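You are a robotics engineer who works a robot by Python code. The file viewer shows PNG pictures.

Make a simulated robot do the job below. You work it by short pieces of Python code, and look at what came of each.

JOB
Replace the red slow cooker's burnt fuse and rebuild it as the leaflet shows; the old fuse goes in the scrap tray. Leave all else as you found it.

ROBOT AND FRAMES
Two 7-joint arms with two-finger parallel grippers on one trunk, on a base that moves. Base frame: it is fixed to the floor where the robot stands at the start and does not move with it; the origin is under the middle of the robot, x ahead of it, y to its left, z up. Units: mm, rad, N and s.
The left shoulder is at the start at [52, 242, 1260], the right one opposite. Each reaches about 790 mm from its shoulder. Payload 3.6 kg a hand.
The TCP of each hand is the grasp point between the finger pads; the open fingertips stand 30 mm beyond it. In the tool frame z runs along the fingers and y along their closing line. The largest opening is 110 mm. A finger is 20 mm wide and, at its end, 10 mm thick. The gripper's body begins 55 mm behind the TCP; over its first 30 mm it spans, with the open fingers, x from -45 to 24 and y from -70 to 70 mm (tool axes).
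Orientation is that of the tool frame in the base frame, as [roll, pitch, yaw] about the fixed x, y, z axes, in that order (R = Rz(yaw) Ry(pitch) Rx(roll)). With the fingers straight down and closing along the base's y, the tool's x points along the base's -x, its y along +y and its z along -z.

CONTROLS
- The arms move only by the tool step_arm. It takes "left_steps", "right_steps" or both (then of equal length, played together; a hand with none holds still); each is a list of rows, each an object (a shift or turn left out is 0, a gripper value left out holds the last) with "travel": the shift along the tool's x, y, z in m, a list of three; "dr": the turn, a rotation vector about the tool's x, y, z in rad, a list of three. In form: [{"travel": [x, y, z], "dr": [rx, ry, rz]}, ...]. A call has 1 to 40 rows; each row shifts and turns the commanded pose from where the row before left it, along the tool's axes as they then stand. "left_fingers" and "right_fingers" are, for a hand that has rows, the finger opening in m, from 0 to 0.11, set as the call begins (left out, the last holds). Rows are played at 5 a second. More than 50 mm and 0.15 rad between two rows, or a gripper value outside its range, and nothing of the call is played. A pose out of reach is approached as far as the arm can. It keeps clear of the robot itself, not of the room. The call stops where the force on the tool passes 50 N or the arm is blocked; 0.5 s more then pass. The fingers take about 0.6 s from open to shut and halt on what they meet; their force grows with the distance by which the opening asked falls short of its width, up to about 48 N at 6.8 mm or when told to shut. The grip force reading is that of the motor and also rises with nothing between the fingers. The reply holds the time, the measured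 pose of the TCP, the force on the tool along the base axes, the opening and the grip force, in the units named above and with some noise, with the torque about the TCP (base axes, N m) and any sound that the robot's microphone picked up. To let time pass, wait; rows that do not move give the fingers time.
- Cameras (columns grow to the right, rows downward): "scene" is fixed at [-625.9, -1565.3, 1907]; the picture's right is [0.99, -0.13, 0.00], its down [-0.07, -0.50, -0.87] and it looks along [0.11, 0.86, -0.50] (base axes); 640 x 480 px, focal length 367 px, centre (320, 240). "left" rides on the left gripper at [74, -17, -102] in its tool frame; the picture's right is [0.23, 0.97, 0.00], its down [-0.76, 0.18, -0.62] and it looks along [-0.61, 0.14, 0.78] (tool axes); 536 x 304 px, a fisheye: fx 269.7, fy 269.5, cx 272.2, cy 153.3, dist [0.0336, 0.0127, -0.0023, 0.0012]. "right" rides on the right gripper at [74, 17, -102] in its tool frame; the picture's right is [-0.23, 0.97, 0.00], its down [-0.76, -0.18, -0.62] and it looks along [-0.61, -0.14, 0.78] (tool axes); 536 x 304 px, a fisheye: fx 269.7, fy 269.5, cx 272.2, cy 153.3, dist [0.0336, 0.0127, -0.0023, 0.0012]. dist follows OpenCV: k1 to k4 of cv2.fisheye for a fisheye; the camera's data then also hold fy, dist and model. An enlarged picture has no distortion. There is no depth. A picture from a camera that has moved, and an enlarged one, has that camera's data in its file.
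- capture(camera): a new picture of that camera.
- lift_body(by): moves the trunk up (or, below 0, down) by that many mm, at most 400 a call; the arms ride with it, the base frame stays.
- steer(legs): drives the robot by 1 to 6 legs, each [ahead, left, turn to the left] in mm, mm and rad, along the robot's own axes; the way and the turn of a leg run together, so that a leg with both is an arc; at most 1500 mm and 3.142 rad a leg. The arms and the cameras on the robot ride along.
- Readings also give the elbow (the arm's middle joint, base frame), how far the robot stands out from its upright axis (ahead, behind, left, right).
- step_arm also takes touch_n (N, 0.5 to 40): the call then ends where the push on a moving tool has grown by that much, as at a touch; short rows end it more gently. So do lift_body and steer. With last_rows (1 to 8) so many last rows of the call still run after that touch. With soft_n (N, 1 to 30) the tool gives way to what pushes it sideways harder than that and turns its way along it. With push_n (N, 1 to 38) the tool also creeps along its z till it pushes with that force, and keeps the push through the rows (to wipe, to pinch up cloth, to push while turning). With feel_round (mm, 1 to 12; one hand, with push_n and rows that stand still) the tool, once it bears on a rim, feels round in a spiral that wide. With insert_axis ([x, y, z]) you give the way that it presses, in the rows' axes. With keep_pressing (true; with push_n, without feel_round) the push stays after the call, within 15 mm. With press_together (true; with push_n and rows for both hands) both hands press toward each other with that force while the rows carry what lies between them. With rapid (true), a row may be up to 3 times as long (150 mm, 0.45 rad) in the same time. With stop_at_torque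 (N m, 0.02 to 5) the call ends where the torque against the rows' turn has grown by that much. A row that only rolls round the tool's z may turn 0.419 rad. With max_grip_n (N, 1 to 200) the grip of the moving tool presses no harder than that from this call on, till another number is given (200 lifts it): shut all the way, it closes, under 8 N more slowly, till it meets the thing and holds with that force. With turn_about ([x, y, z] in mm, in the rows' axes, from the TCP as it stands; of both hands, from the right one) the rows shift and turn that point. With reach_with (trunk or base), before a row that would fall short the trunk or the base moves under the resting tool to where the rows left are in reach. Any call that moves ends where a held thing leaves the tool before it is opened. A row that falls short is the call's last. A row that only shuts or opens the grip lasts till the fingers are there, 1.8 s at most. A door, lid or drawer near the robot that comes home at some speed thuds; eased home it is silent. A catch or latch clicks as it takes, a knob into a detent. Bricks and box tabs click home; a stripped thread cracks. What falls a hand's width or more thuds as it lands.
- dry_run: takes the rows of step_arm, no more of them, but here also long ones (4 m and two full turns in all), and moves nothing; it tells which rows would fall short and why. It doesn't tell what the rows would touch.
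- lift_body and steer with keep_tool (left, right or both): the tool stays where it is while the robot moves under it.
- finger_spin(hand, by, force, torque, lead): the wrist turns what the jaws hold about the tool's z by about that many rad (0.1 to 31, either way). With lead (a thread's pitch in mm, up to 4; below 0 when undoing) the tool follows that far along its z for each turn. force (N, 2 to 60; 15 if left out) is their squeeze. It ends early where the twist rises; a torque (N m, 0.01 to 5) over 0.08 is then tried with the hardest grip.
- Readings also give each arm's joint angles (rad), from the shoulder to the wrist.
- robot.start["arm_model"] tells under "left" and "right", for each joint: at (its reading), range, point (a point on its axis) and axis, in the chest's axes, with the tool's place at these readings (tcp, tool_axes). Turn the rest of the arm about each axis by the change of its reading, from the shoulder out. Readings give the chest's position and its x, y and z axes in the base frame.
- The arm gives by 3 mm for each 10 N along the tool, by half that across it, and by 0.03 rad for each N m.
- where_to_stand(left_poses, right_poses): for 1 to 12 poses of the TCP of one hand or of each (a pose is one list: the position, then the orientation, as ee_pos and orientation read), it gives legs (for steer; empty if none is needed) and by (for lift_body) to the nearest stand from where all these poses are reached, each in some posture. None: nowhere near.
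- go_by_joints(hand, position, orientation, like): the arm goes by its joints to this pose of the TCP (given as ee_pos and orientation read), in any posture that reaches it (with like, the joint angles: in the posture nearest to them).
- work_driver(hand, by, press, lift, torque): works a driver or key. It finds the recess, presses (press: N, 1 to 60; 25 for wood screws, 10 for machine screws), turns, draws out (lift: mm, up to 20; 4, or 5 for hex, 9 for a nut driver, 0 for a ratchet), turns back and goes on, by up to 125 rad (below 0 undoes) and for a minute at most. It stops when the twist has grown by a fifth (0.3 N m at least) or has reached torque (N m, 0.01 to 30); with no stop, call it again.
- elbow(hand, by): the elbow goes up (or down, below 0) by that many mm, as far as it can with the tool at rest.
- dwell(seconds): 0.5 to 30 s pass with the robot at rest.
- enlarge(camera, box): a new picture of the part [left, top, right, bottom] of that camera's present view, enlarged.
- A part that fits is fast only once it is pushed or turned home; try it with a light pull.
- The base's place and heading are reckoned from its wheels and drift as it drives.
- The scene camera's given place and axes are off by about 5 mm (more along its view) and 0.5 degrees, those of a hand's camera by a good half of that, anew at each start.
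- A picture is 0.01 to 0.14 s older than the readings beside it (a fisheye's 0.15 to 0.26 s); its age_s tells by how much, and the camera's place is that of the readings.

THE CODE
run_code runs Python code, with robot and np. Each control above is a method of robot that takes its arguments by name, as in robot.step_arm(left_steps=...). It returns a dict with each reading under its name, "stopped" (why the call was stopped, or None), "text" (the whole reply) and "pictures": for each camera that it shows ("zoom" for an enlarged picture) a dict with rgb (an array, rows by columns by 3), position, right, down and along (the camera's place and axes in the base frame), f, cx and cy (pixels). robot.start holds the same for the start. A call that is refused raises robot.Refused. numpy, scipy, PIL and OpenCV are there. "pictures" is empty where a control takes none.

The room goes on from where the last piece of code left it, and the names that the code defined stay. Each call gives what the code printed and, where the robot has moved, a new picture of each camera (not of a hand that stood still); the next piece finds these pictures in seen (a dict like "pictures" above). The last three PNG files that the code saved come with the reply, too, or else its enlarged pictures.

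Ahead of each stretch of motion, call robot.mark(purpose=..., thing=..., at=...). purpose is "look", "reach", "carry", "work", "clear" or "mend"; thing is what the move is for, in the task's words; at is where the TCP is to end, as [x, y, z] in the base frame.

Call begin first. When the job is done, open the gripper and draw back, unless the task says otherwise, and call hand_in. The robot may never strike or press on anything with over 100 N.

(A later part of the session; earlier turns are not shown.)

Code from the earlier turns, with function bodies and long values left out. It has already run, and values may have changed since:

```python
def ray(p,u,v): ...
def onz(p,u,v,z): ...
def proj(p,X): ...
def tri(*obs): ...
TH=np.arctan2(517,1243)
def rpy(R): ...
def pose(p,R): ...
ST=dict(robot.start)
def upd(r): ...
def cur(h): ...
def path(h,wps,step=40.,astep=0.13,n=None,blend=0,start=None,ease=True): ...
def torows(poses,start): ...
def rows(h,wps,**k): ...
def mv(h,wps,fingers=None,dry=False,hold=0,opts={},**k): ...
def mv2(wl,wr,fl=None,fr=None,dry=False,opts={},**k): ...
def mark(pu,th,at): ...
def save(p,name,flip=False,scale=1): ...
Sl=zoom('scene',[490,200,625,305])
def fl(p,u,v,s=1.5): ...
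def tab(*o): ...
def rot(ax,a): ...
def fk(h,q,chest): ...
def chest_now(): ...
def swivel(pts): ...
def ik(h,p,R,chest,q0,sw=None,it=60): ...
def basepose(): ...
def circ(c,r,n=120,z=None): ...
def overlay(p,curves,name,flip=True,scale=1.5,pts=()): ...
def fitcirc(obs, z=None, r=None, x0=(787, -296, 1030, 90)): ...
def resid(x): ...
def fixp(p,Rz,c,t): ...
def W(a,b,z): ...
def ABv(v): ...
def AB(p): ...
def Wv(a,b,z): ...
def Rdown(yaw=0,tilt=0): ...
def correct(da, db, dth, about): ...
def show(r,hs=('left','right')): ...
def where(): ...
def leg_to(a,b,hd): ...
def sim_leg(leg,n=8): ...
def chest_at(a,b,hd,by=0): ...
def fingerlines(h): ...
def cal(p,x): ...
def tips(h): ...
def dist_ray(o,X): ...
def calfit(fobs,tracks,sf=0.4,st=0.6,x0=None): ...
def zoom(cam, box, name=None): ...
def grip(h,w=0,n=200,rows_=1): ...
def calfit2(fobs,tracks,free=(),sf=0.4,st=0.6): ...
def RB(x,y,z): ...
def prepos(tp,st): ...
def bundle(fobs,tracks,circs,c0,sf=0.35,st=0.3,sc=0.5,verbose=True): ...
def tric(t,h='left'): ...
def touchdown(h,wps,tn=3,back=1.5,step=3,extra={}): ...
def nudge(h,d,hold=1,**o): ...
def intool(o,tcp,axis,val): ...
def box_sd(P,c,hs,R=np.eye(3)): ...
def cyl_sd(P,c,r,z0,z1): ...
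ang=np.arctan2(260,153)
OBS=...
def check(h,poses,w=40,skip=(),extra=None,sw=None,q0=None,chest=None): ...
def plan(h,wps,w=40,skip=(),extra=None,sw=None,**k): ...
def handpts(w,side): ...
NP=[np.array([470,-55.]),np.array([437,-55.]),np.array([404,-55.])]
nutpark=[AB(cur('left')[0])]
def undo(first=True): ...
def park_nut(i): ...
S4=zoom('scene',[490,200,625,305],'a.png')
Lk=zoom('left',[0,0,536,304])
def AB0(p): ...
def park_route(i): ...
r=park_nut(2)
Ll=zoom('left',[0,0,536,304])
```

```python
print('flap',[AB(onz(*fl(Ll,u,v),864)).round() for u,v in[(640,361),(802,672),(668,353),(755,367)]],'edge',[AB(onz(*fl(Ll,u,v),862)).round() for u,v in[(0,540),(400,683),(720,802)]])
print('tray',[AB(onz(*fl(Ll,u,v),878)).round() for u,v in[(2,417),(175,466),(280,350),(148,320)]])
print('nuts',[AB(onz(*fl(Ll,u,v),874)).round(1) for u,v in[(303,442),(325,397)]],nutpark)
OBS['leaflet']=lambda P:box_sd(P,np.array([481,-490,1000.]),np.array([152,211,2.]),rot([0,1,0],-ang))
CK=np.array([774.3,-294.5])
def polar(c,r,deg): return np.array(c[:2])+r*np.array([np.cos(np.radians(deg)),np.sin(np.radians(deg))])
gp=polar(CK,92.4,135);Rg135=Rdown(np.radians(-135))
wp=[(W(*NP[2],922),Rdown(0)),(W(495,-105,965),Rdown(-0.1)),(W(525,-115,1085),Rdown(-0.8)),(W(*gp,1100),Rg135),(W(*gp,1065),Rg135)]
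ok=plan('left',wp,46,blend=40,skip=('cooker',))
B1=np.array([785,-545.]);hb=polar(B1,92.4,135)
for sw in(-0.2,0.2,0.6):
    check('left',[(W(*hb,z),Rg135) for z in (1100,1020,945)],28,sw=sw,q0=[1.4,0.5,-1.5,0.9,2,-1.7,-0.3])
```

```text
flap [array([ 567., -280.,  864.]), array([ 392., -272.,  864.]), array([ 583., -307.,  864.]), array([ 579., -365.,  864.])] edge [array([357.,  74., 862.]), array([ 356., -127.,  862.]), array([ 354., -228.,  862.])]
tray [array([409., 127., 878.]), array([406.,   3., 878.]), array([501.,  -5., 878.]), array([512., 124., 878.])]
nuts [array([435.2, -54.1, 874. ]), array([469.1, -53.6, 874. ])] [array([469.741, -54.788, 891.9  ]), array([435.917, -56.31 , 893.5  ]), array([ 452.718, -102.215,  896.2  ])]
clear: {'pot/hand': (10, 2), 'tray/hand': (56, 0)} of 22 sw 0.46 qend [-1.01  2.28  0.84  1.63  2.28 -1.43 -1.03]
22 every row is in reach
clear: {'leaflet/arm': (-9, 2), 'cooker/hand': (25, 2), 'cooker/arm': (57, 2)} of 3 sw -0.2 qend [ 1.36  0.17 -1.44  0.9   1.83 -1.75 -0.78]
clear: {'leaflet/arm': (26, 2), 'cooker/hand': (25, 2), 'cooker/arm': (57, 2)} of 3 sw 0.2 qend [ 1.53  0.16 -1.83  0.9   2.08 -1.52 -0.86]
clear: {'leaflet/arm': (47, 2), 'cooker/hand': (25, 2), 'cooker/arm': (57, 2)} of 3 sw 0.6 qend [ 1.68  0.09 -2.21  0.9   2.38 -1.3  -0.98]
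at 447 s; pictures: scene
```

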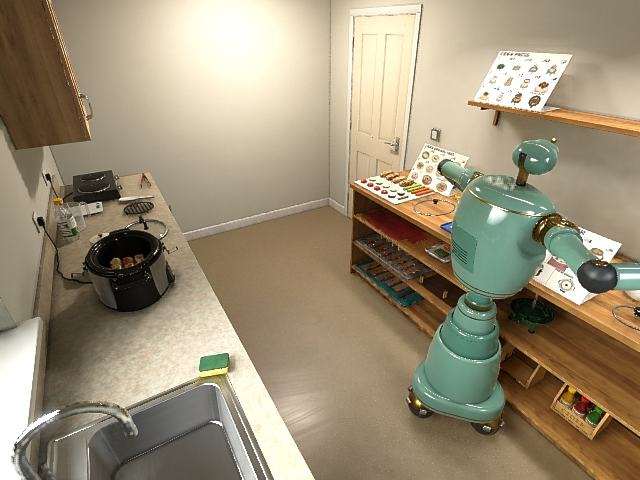

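```python
wp=[(W(*NP[2],922),Rdown(0)),(W(490,-135,965),Rdown(-0.1)),(W(530,-140,1085),Rdown(-0.8)),(W(*gp,1100),Rg135),(W(*gp,1065),Rg135)]
if plan('left',wp,46,blend=40,skip=('cooker',)):
    mark('clear','thumb nut',W(*NP[2],922))
    r=grip('left',36,200)
    mark('reach','liner',W(*gp,1012))
    r=mv('left',wp,blend=40,hold=2)
    Lm=zoom('left',[40,0,400,200]);overlay(Lm,[circ((*CK,1009),106),circ((*CK,1009),78.7),circ((*CK,932),78.7)],'a.png',scale=2)
```

```text
clear: {'leaflet/hand': (53, 13), 'pot/hand': (26, 1), 'tray/hand': (57, 0)} of 22 sw 0.46 qend [-1.01  2.28  0.84  1.63  2.28 -1.43 -1.03]
22 every row is in reach
t 447.6 stopped: None
  left abz [ 452.9 -102.4  895.8] zax [ 0.002 -0.003 -1.   ] yax [-0.002  1.    -0.003] F [-0.3 -1.5  0.2] M [ 0.01 -0.04  0.01] w 36.0 gf 0.1 elb [ 353.  116. 1249.] q [ 1.31  1.63 -2.05  2.4   1.24 -1.21  1.6 ]
  | left joints allow a turn about the tool's z of: [4.538, -1.396]
  | stops so far: 1
t 452.5 stopped: None
  left abz [ 708.4 -229.9 1063.5] zax [-0.     0.006 -1.   ] yax [ 0.707 -0.707 -0.005] F [-0.6 -0.3 -0.8] M [-0.02  0.01  0.04] w 36.0 gf 0.1 elb [ 523.   -9. 1237.] q [ 1.5   0.98 -1.39  1.64  2.14 -2.   -0.73]
  | left joints allow a turn about the tool's z of: [2.618, -4.014]
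  | stops so far: 1
at 453 s; pictures: scene, left, a.png
```

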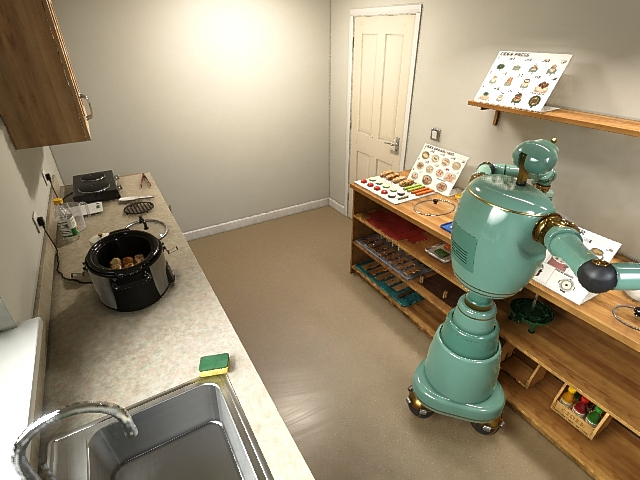

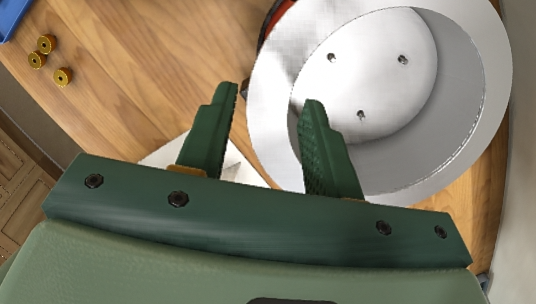

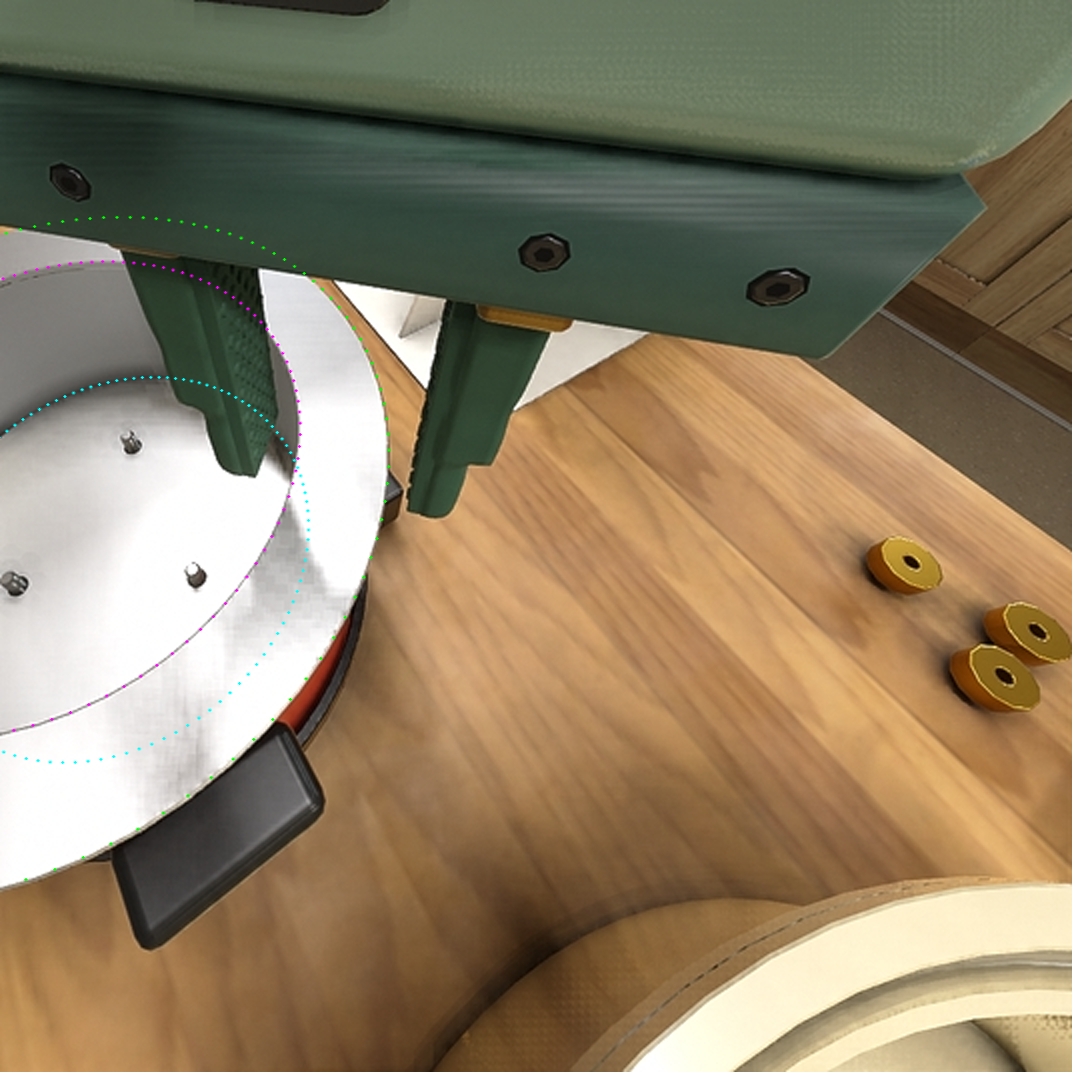

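```python
Lm2=zoom('left',[300,20,440,140]);save(Lm2,'b.png',True,2)
r=mv('left',[(W(*gp,1012),Rg135)],fingers=46,step=18,hold=1)
r=grip('left',0,35,3)
liner_grip=cur('left');liner_grip_t=AB(liner_grip[0])
Ln=zoom('left',[240,0,536,220]);save(Ln,'a.png',True,2)
```

```text
t 453.9 stopped: None
  left abz [ 709.2 -231.9 1011.5] zax [-0.002 -0.003 -1.   ] yax [ 0.706 -0.708  0.001] F [ 0.1 -0.2 -0.1] M [-0.07  0.02  0.02] w 46.1 gf 0.0 elb [ 522.  -16. 1216.] q [ 1.38  0.96 -1.38  1.61  2.01 -1.87 -0.81]
  | left joints allow a turn about the tool's z of: [2.269, -4.189]
  | stops so far: 1
t 455.2 stopped: None
  left abz [ 709.8 -230.1 1011.3] zax [ 0.    -0.002 -1.   ] yax [ 0.707 -0.707  0.002] F [0.2 1.5 1.1] M [-0.05 -0.02  0.17] w 26.5 gf 28.3 elb [ 518.  -11. 1217.] q [ 1.38  0.96 -1.38  1.61  2.01 -1.87 -0.81]
  | left joints allow a turn about the tool's z of: [2.269, -4.189]
  | stops so far: 1
at 455 s; pictures: scene, left, b.png, a.png
```

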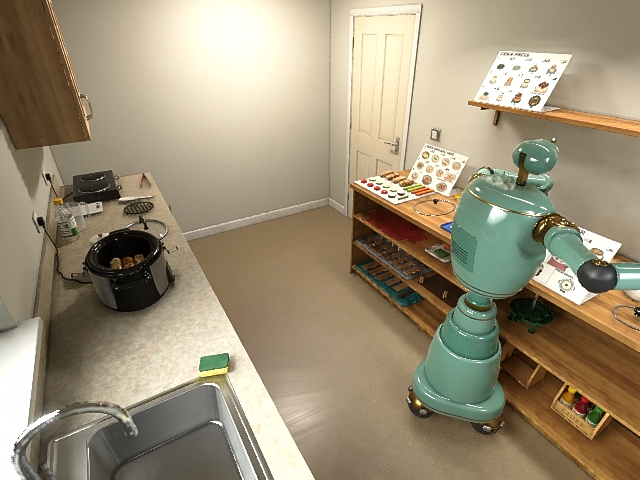

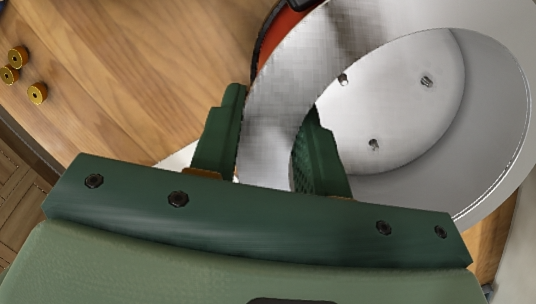

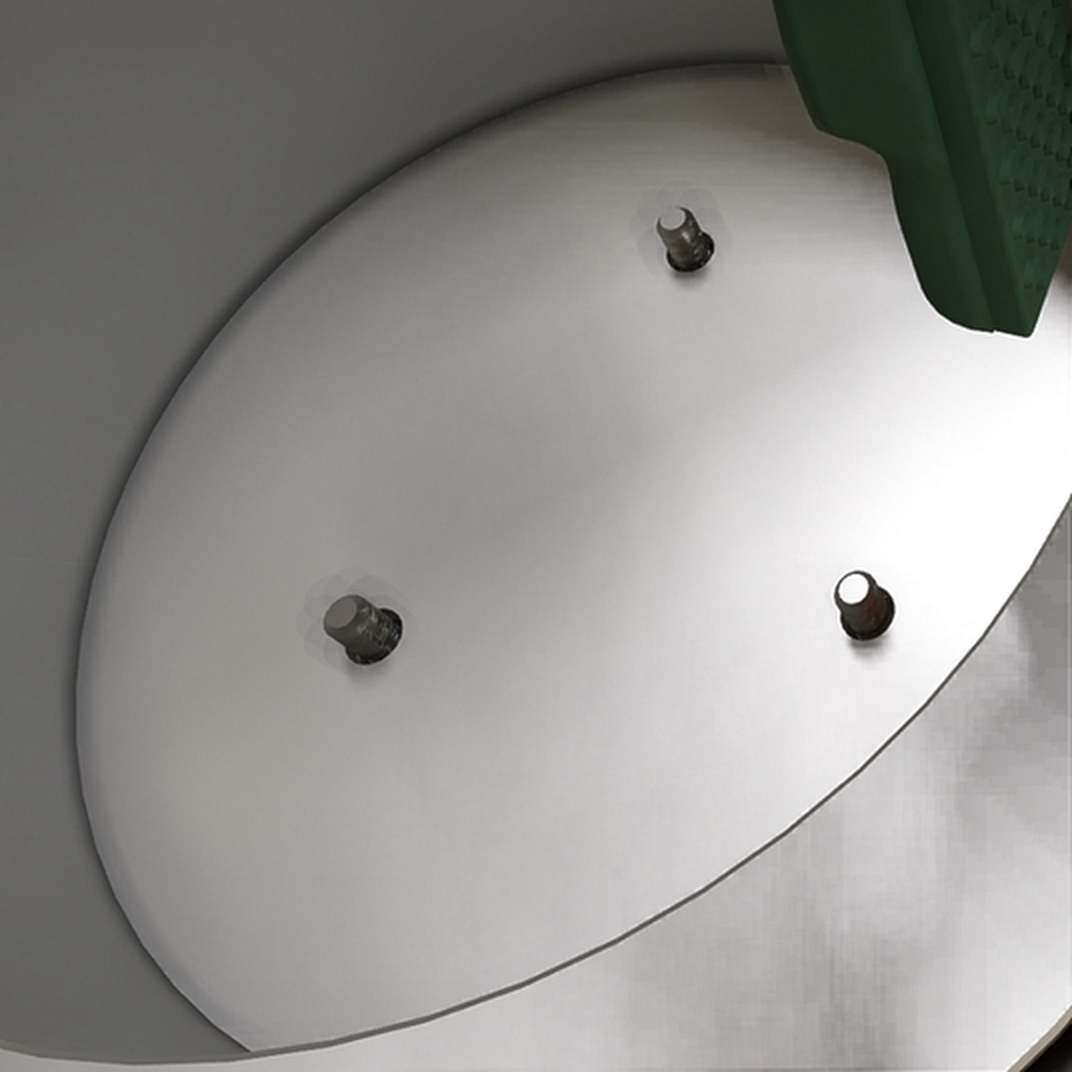

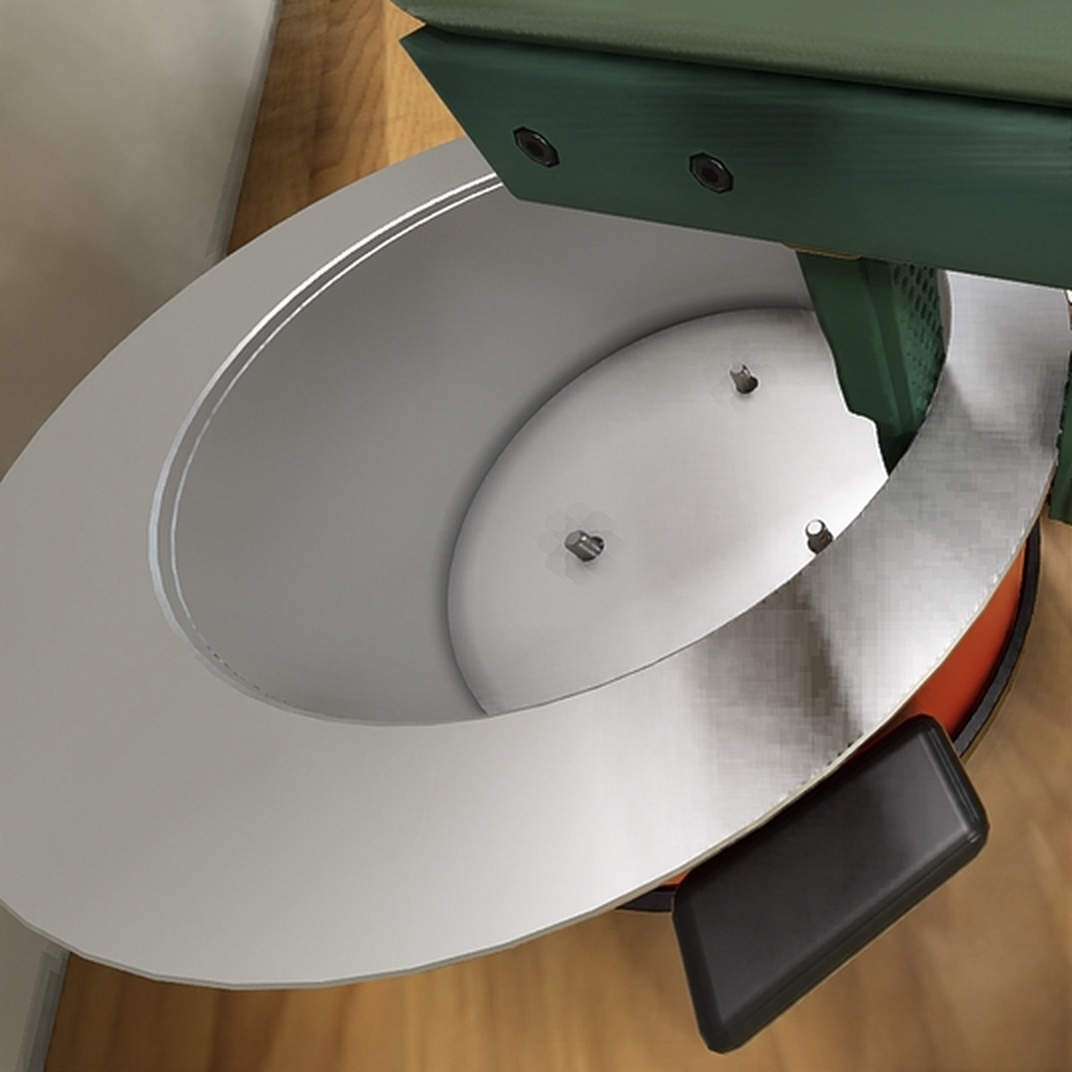

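```python
mark('carry','liner',W(*hb,943))
p0=AB(cur('left')[0])
r=mv('left',[(W(p0[0],p0[1],1035),None)],step=5,ease=False,hold=2,opts=dict(touch_n=14,max_grip_n=45))
Lo=zoom('left',[300,20,460,170]);save(Lo,'a.png',True,2)
```

```text
t 457.0 stopped: None
  left abz [ 709.3 -229.4 1034.6] zax [-0.001 -0.002 -1.   ] yax [ 0.706 -0.708  0.001] F [-0.1  0.4 -4.4] M [0.26 0.22 0.  ] w 26.4 gf 47.6 elb [ 522.  -10. 1227.] q [ 1.43  0.97 -1.38  1.63  2.07 -1.93 -0.77]
  | left joints allow a turn about the tool's z of: [2.618, -4.189]
  | stops so far: 1
at 457 s; pictures: scene, left, a.png
```

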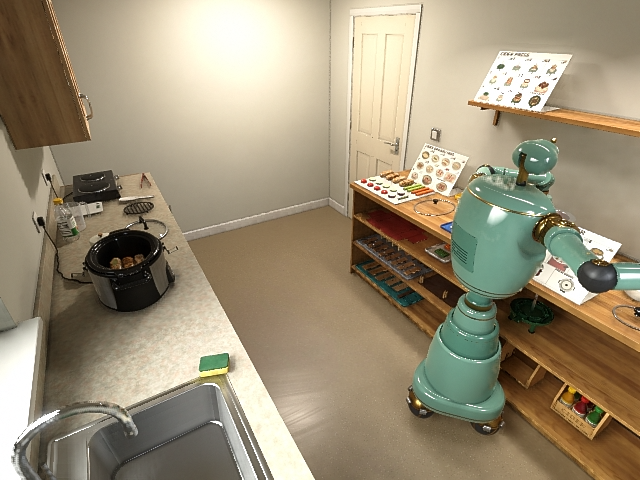

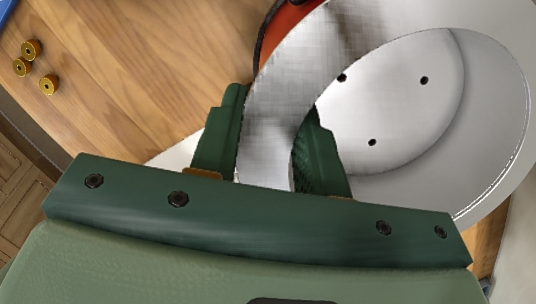

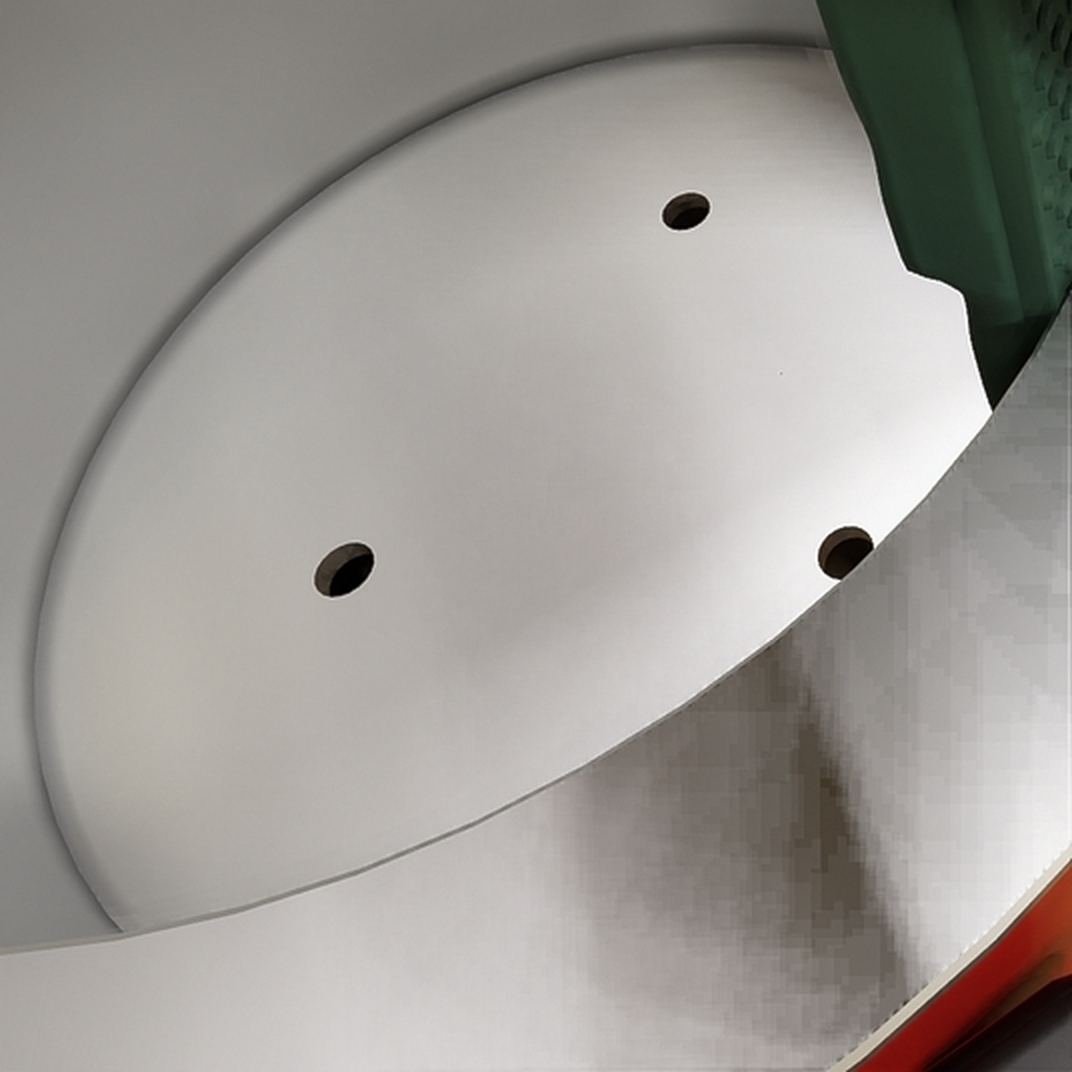

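```python
wp=[(W(p0[0],p0[1],1135),Rg135),(W(*hb,1135),Rg135),(W(*hb,1085),Rg135)]
if plan('left',wp,28,blend=30,skip=('cooker',)):
    r=mv('left',wp,blend=30,hold=2)
    print('swivel',swivel(fk('left',ST['left_joint angles'],chest_now())[2]))
    Lp=zoom('left',[0,0,536,304]);save(Lp,'a.png',True,1.5)
```

```text
clear: {} of 12 sw -0.09 qend [ 1.63  0.23 -1.47  1.04  2.16 -2.   -0.57]
12 every row is in reach
t 460.4 stopped: None
  left abz [ 719.9 -481.5 1086.1] zax [-0.001 -0.002 -1.   ] yax [ 0.706 -0.708  0.001] F [-0.8 -0.5 -4.2] M [0.25 0.26 0.  ] w 26.4 gf 47.3 elb [ 565. -234. 1254.] q [ 1.61  0.23 -1.44  1.04  2.15 -2.03 -0.56]
  | left joints allow a turn about the tool's z of: [2.618, -4.014]
  | stops so far: 1
swivel -0.12608250820961436
at 460 s; pictures: scene, left, a.png
```

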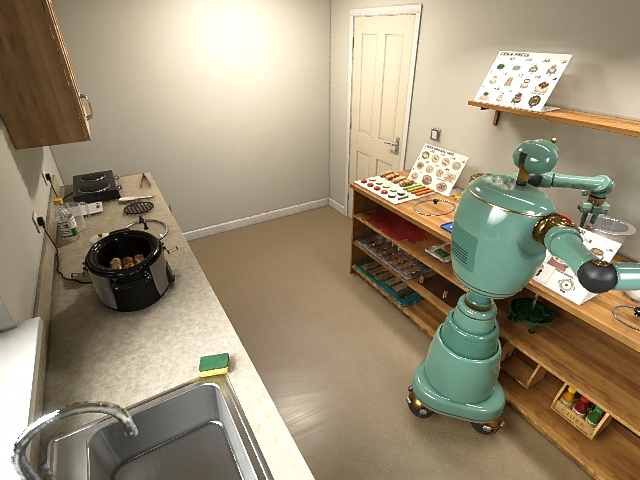

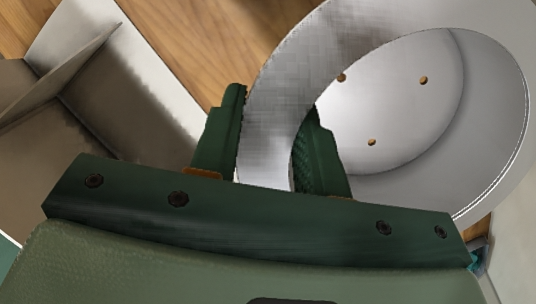

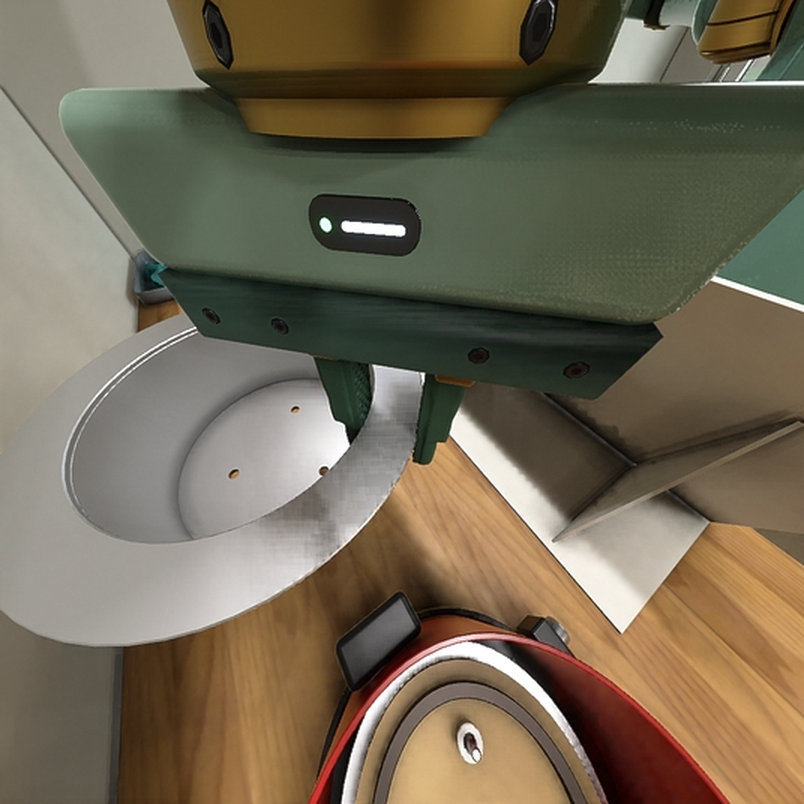

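```python
def swv(h='left'): return swivel(fk(h,ST[h+'_joint angles'],chest_now())[2])
r=upd(robot.elbow(hand='left',by=90));show(r,('left',));print(swv())
wp=[(W(*hb,957),Rg135)]
if plan('left',wp,28,step=30) and swv()>0.3:
    r=mv('left',wp,step=30);print(swv())
    r=touchdown('left',[(W(*hb,932),Rg135)],tn=4,back=0,step=2.5)
```

```text
t 461.6 stopped: None
  left abz [ 720.1 -479.9 1085.3] zax [-0.003 -0.    -1.   ] yax [ 0.706 -0.708 -0.002] F [-0.1 -0.3 -4.4] M [0.24 0.3  0.  ] w 26.4 gf 47.3 elb [ 562. -237. 1312.] q [ 1.82  0.21 -1.88  1.04  2.37 -1.71 -0.74]
  | stops so far: 1
0.3127454286726005
clear: {'leaflet/arm': (43, 5), 'cooker/hand': (37, 5)} of 6 sw 0.31 qend [ 1.58  0.15 -1.93  0.92  2.17 -1.46 -0.87]
6 every row is in reach
t 463.3 stopped: None
  left abz [ 718.2 -480.3  957.9] zax [ 0.002 -0.002 -1.   ] yax [ 0.706 -0.708  0.003] F [ 0.9  0.7 -3.7] M [0.23 0.24 0.02] w 26.4 gf 47.2 elb [ 563. -251. 1235.] q [ 1.58  0.17 -1.89  0.94  2.14 -1.49 -0.85]
  | left joints allow a turn about the tool's z of: [2.269, -4.014]
  | stops so far: 1
0.2715011868476516
t 465.2 stopped: stopped in row 7 (left hand): the force on the tool changed by as much as was asked; the commanded pose now lies on the row's line, as far along as the tool got
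  left abz [ 719.8 -478.9  946. ] zax [ 0.007 -0.007 -1.   ] yax [ 0.705 -0.709  0.01 ] F [-0.8  0.2 -3.7] M [0.16 0.18 0.03] w 26.4 gf 47.0 elb [ 562. -252. 1226.] q [ 1.56  0.17 -1.89  0.94  2.11 -1.47 -0.86]
  | left joints allow a turn about the tool's z of: [2.269, -4.014]
  | stops so far: 1
  | stopped in row 7 (left hand): the force on the tool changed by as much as was asked; the commanded pose now lies on the row's line, as far along as the tool got
at 465 s; pictures: scene, left
```

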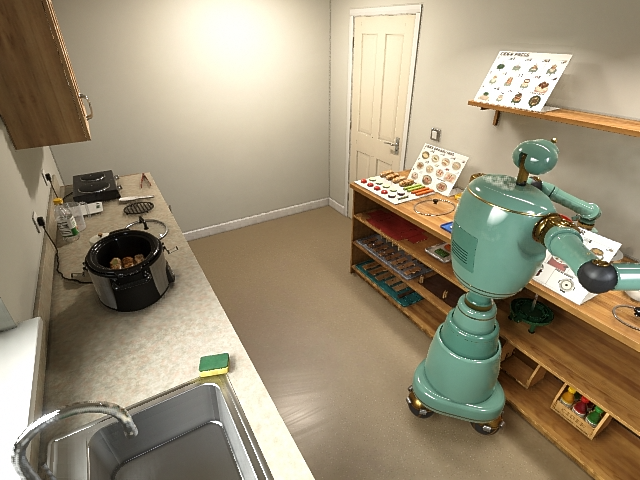

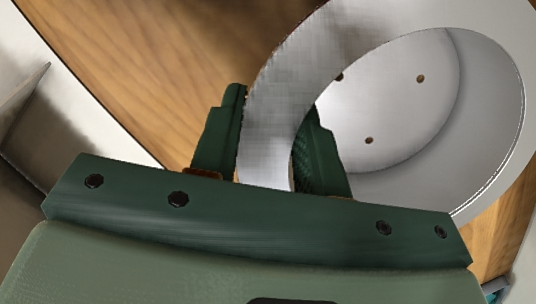

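```python
r=nudge('left',(0,0,-3),hold=2)
liner_park=cur('left');liner_park_t=AB(liner_park[0])
mark('clear','liner',W(*hb,1060))
r=grip('left',44,200)
Lq=zoom('left',[240,0,536,220]);save(Lq,'b.png',True,1.5)
gs=polar(CK,100,135)
wp=[(W(*hb,1090),Rg135),(W(*gs,1100),Rg135),(W(*gs,1062),Rg135)]
if plan('left',wp,44,blend=40):
    mark('reach','shell',W(*gs,1008))
    r=mv('left',wp,blend=40,hold=2)
    Lr=zoom('left',[230,0,536,220]);overlay(Lr,[circ((*CK,1007),102),circ((*CK,1007),100)],'a.png',scale=2)
```

```text
t 465.9 stopped: None
  left abz [ 720.  -479.1  945.5] zax [ 0.014 -0.014 -1.   ] yax [ 0.706 -0.708  0.02 ] F [ 0.3  0.3 -0.4] M [-0.18 -0.21  0.02] w 26.4 gf 47.0 elb [ 561. -248. 1229.] q [ 1.56  0.18 -1.89  0.95  2.1  -1.45 -0.86]
  | left joints allow a turn about the tool's z of: [2.094, -4.014]
  | stops so far: 1
t 466.5 stopped: None
  left abz [ 718.6 -479.1  943.3] zax [ 0.004  0.    -1.   ] yax [ 0.707 -0.707  0.003] F [-0.1  0.  -0.6] M [0.   0.   0.04] w 44.4 gf 0.0 elb [ 560. -249. 1223.] q [ 1.55  0.16 -1.89  0.92  2.12 -1.48 -0.86]
  | left joints allow a turn about the tool's z of: [2.094, -4.014]
  | stops so far: 1
clear: {'leaflet/arm': (43, 0), 'cooker/hand': (22, 12)} of 13 sw 0.26 qend [ 1.95  0.97 -2.02  1.67  2.2  -1.61 -0.91]
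13 every row is in reach
t 469.6 stopped: None
  left abz [ 704.  -222.5 1062.4] zax [ 0.003  0.001 -1.   ] yax [ 0.707 -0.707  0.002] F [ 0.4  0.8 -0.2] M [ 0.02  0.02 -0.01] w 44.4 gf 0.0 elb [ 518.   -4. 1293.] q [ 1.84  0.99 -1.87  1.67  2.18 -1.71 -0.87]
  | left joints allow a turn about the tool's z of: [2.269, -4.014]
  | stops so far: 1
at 470 s; pictures: scene, left, b.png, a.png
```

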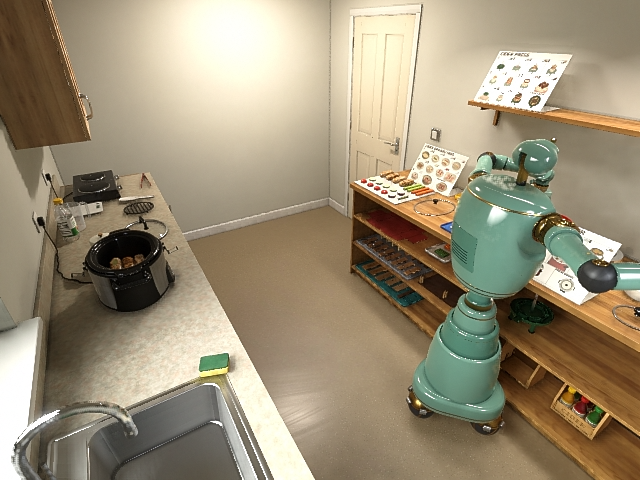

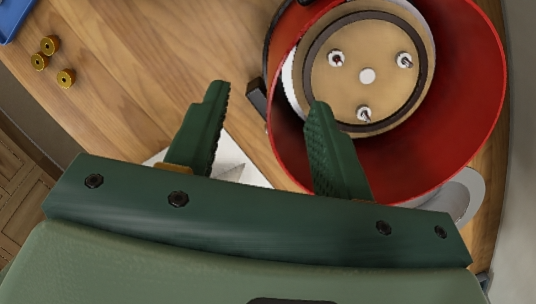

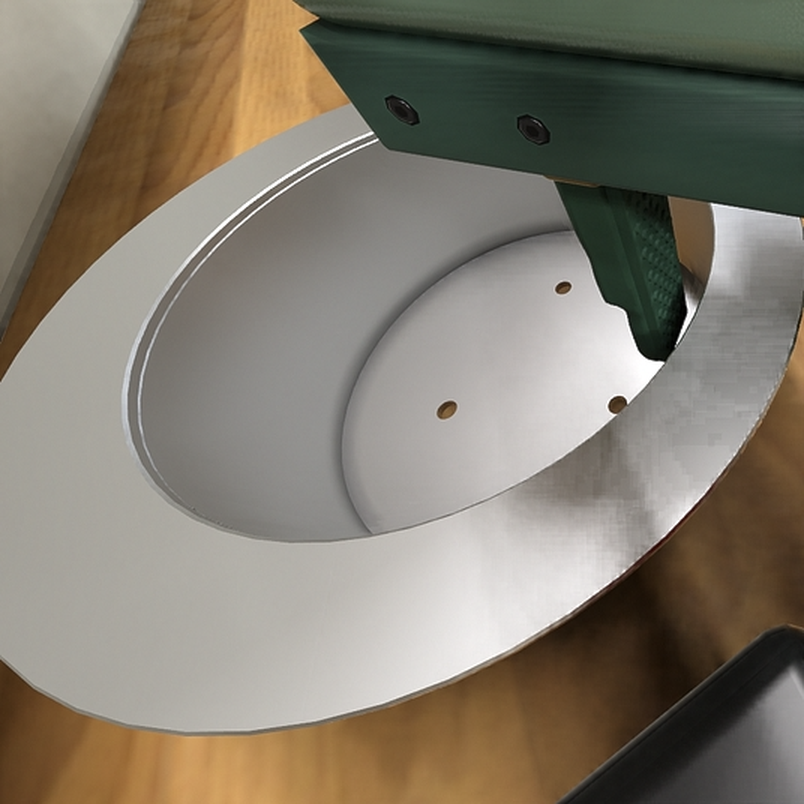

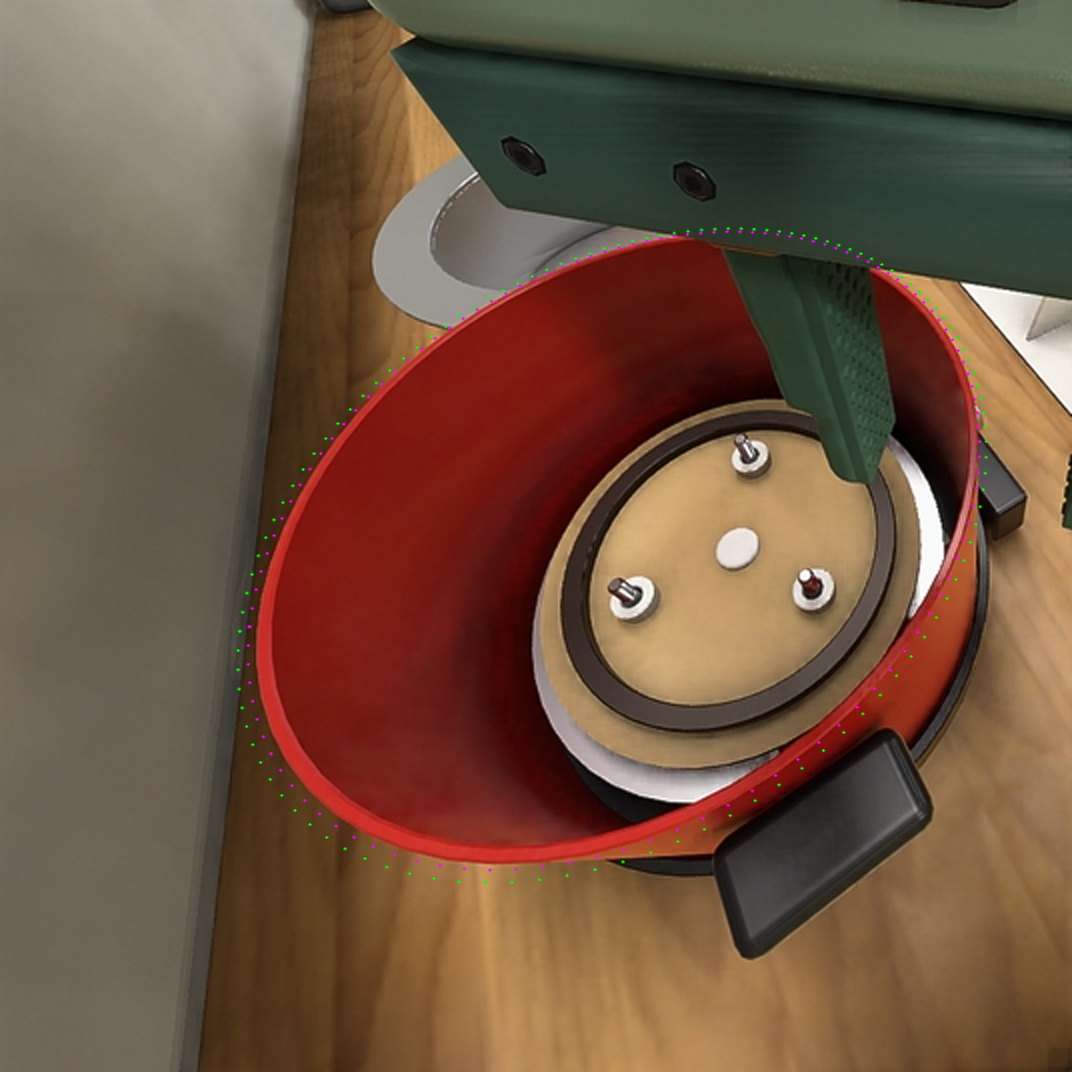

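```python
ob=[fl(Lr,*a,2) for a in [(257,640),(290,505),(400,372),(560,268),(680,237),(900,275),(968,365),(977,480),(925,620),(800,755),(650,838),(500,863),(350,825),(275,730)]]
for z in (1004,1006,1008): print(fitcirc(ob,z=z))
print('handle corners',tab(fl(Lr,929,805,2),fl(Ln,987,828,2)),tab(fl(Lr,748,950,2),fl(Ln,716,1045,2)))
print('stud tips',[tab(fl(Lr,*a,2),fl(Ln,*b,2)) for a,b in [((741,441),(737,371)),((807,576),(816,527)),((615,586),(573,540))]])
Lr2=zoom('left',[290,0,450,150]);save(Lr2,'a.png',True,2)
cs=fitcirc(ob,z=1006)[0];gs=polar(cs,cs[3]-1.3,135)
r=mv('left',[(W(*gs,1000),Rg135)],fingers=24,step=18,hold=1)
r=grip('left',0,45,3)
shell_grip=cur('left');shell_grip_t=AB(shell_grip[0])
Ls=zoom('left',[230,0,536,220]);save(Ls,'b.png',True,2)
```

```text
(array([ 773.5, -297.1, 1004. ,  101.5]), 0.71)
(array([ 773.2, -295.4, 1006. ,  100.3]), 0.7)
(array([ 772.8, -293.8, 1008. ,   99. ]), 0.69)
handle corners (array([ 748.9, -174.9,  955.8]), [0.8, 0.8]) (array([ 788.9, -171.9, 1003.2]), [0.6, 0.6])
stud tips [(array([ 755.1, -327.6,  944.7]), [1.0, 1.0]), (array([ 753.6, -257.9,  947.5]), [1.0, 1.0]), (array([ 812.2, -289.1,  950.3]), [0.6, 0.6])]
t 471.0 stopped: None
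  left abz [ 704.2 -226.7  999.5] zax [-0.005 -0.005 -1.   ] yax [ 0.707 -0.708  0.001] F [ 0.1 -0.5  0.2] M [0.02 0.01 0.  ] w 24.0 gf 0.0 elb [ 525.  -11. 1269.] q [ 1.72  0.96 -1.9   1.63  2.05 -1.54 -0.93]
  | left joints allow a turn about the tool's z of: [2.094, -4.189]
  | stops so far: 1
t 472.0 stopped: None
  left abz [ 703.2 -226.9 1000. ] zax [-0.005 -0.004 -1.   ] yax [ 0.711 -0.703 -0.001] F [0.7 0.9 2.1] M [-0.05  0.09  0.17] w 3.3 gf 47.9 elb [ 520.  -12. 1269.] q [ 1.72  0.96 -1.9   1.63  2.05 -1.54 -0.93]
  | left joints allow a turn about the tool's z of: [2.094, -4.189]
  | stops so far: 1
at 472 s; pictures: scene, left, a.png, b.png
```

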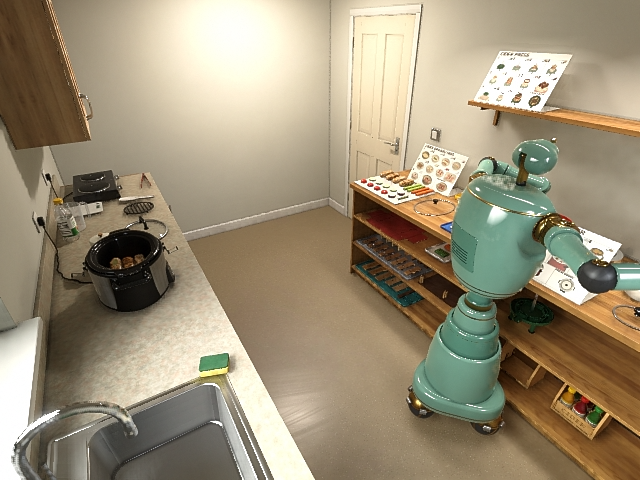

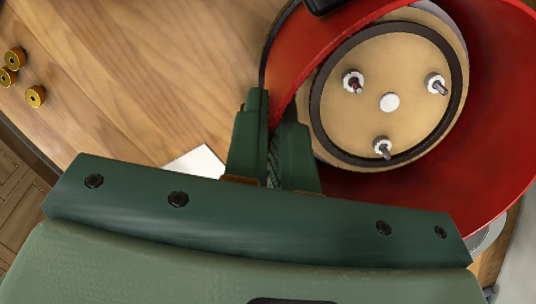

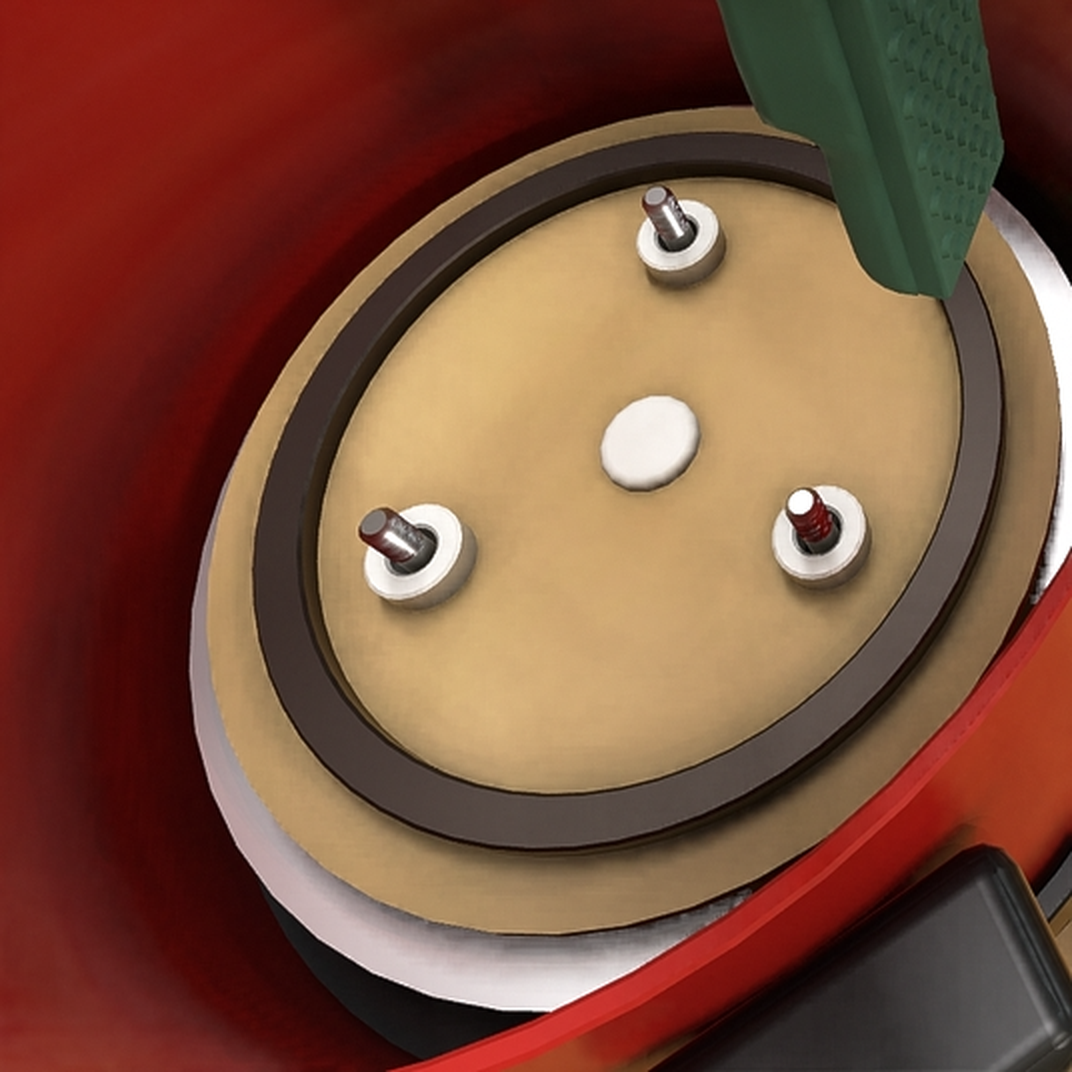

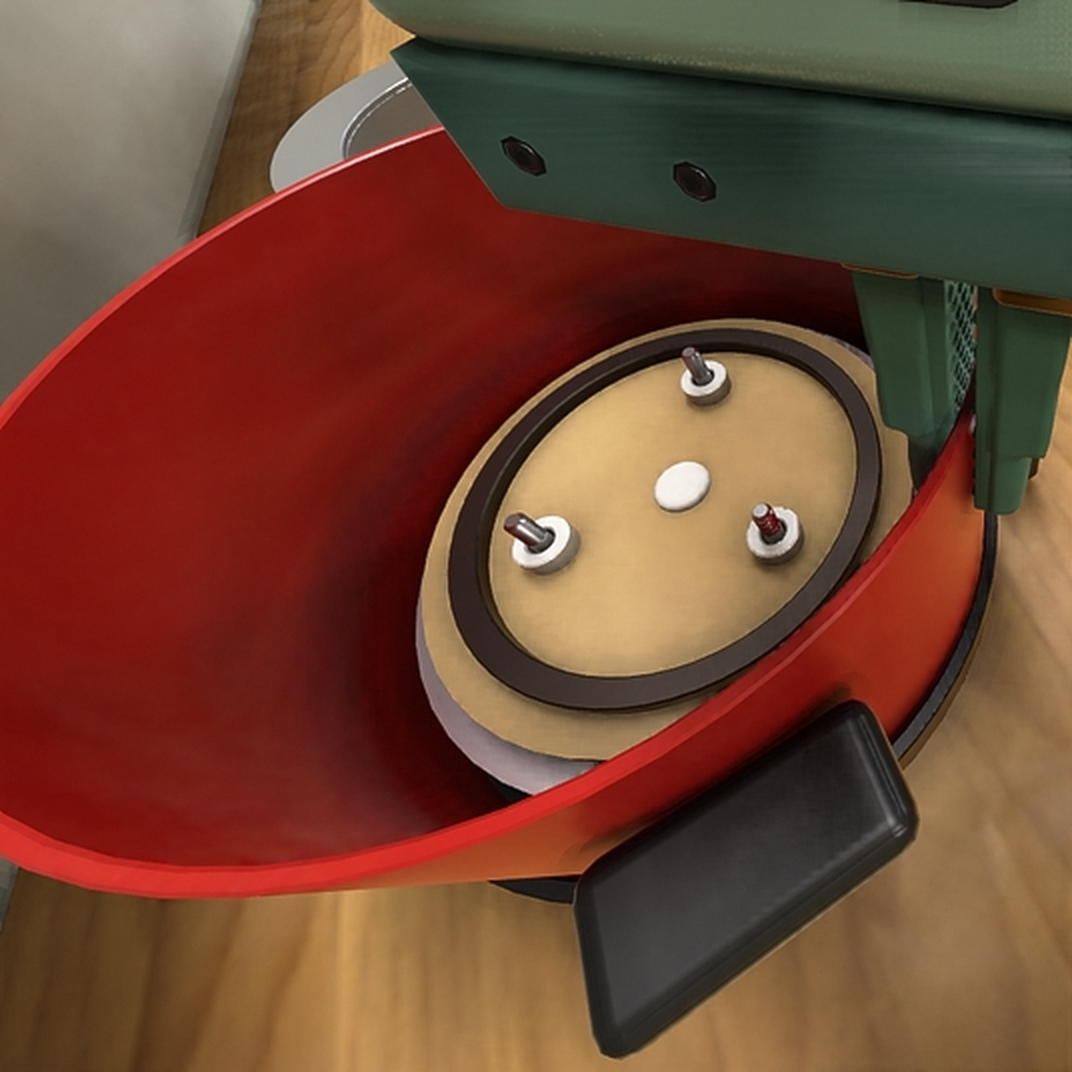

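```python
ob=[fl(Lq,*a) for a in [(10,668),(100,722),(200,735),(400,693),(600,590),(740,465),(797,345),(10,368),(130,230),(300,128)]]
cl=fitcirc(ob,r=106,x0=(785,-545,941,106));print(cl);cl=cl[0]
ob=[fl(Lq,*a) for a in [(122,410),(160,305),(250,205),(370,135),(150,485),(230,532),(330,541),(480,505),(620,415),(700,305),(715,230)]]
print(fitcirc(ob,r=78.7,x0=(785,-545,941,79)))
off=shell_grip_t[:2]-CK;hs=cl[:2]+off;print(hs)
mark('carry','shell',W(*hs,1056))
p0=AB(cur('left')[0])
r=mv('left',[(W(p0[0],p0[1],1024),None)],step=5,ease=False,hold=2,opts=dict(touch_n=12))
Lt=zoom('left',[230,0,536,220]);save(Lt,'a.png',True,2)
```

```text
(array([ 783.1, -544.4,  941.6,  106. ]), 0.81)
(array([ 783.4, -544.7,  941.3,   78.7]), 0.39)
[ 711.985 -476.752]
t 473.8 stopped: None
  left abz [ 703.1 -225.2 1023.7] zax [-0.008  0.005 -1.   ] yax [ 0.707 -0.707 -0.01 ] F [ 0.9  1.8 -3.1] M [0.38 0.18 0.12] w 3.3 gf 48.2 elb [ 524.  -12. 1278.] q [ 1.77  0.97 -1.89  1.65  2.1  -1.61 -0.9 ]
  | left joints allow a turn about the tool's z of: [2.094, -4.014]
  | stops so far: 1
at 474 s; pictures: scene, left, a.png
```

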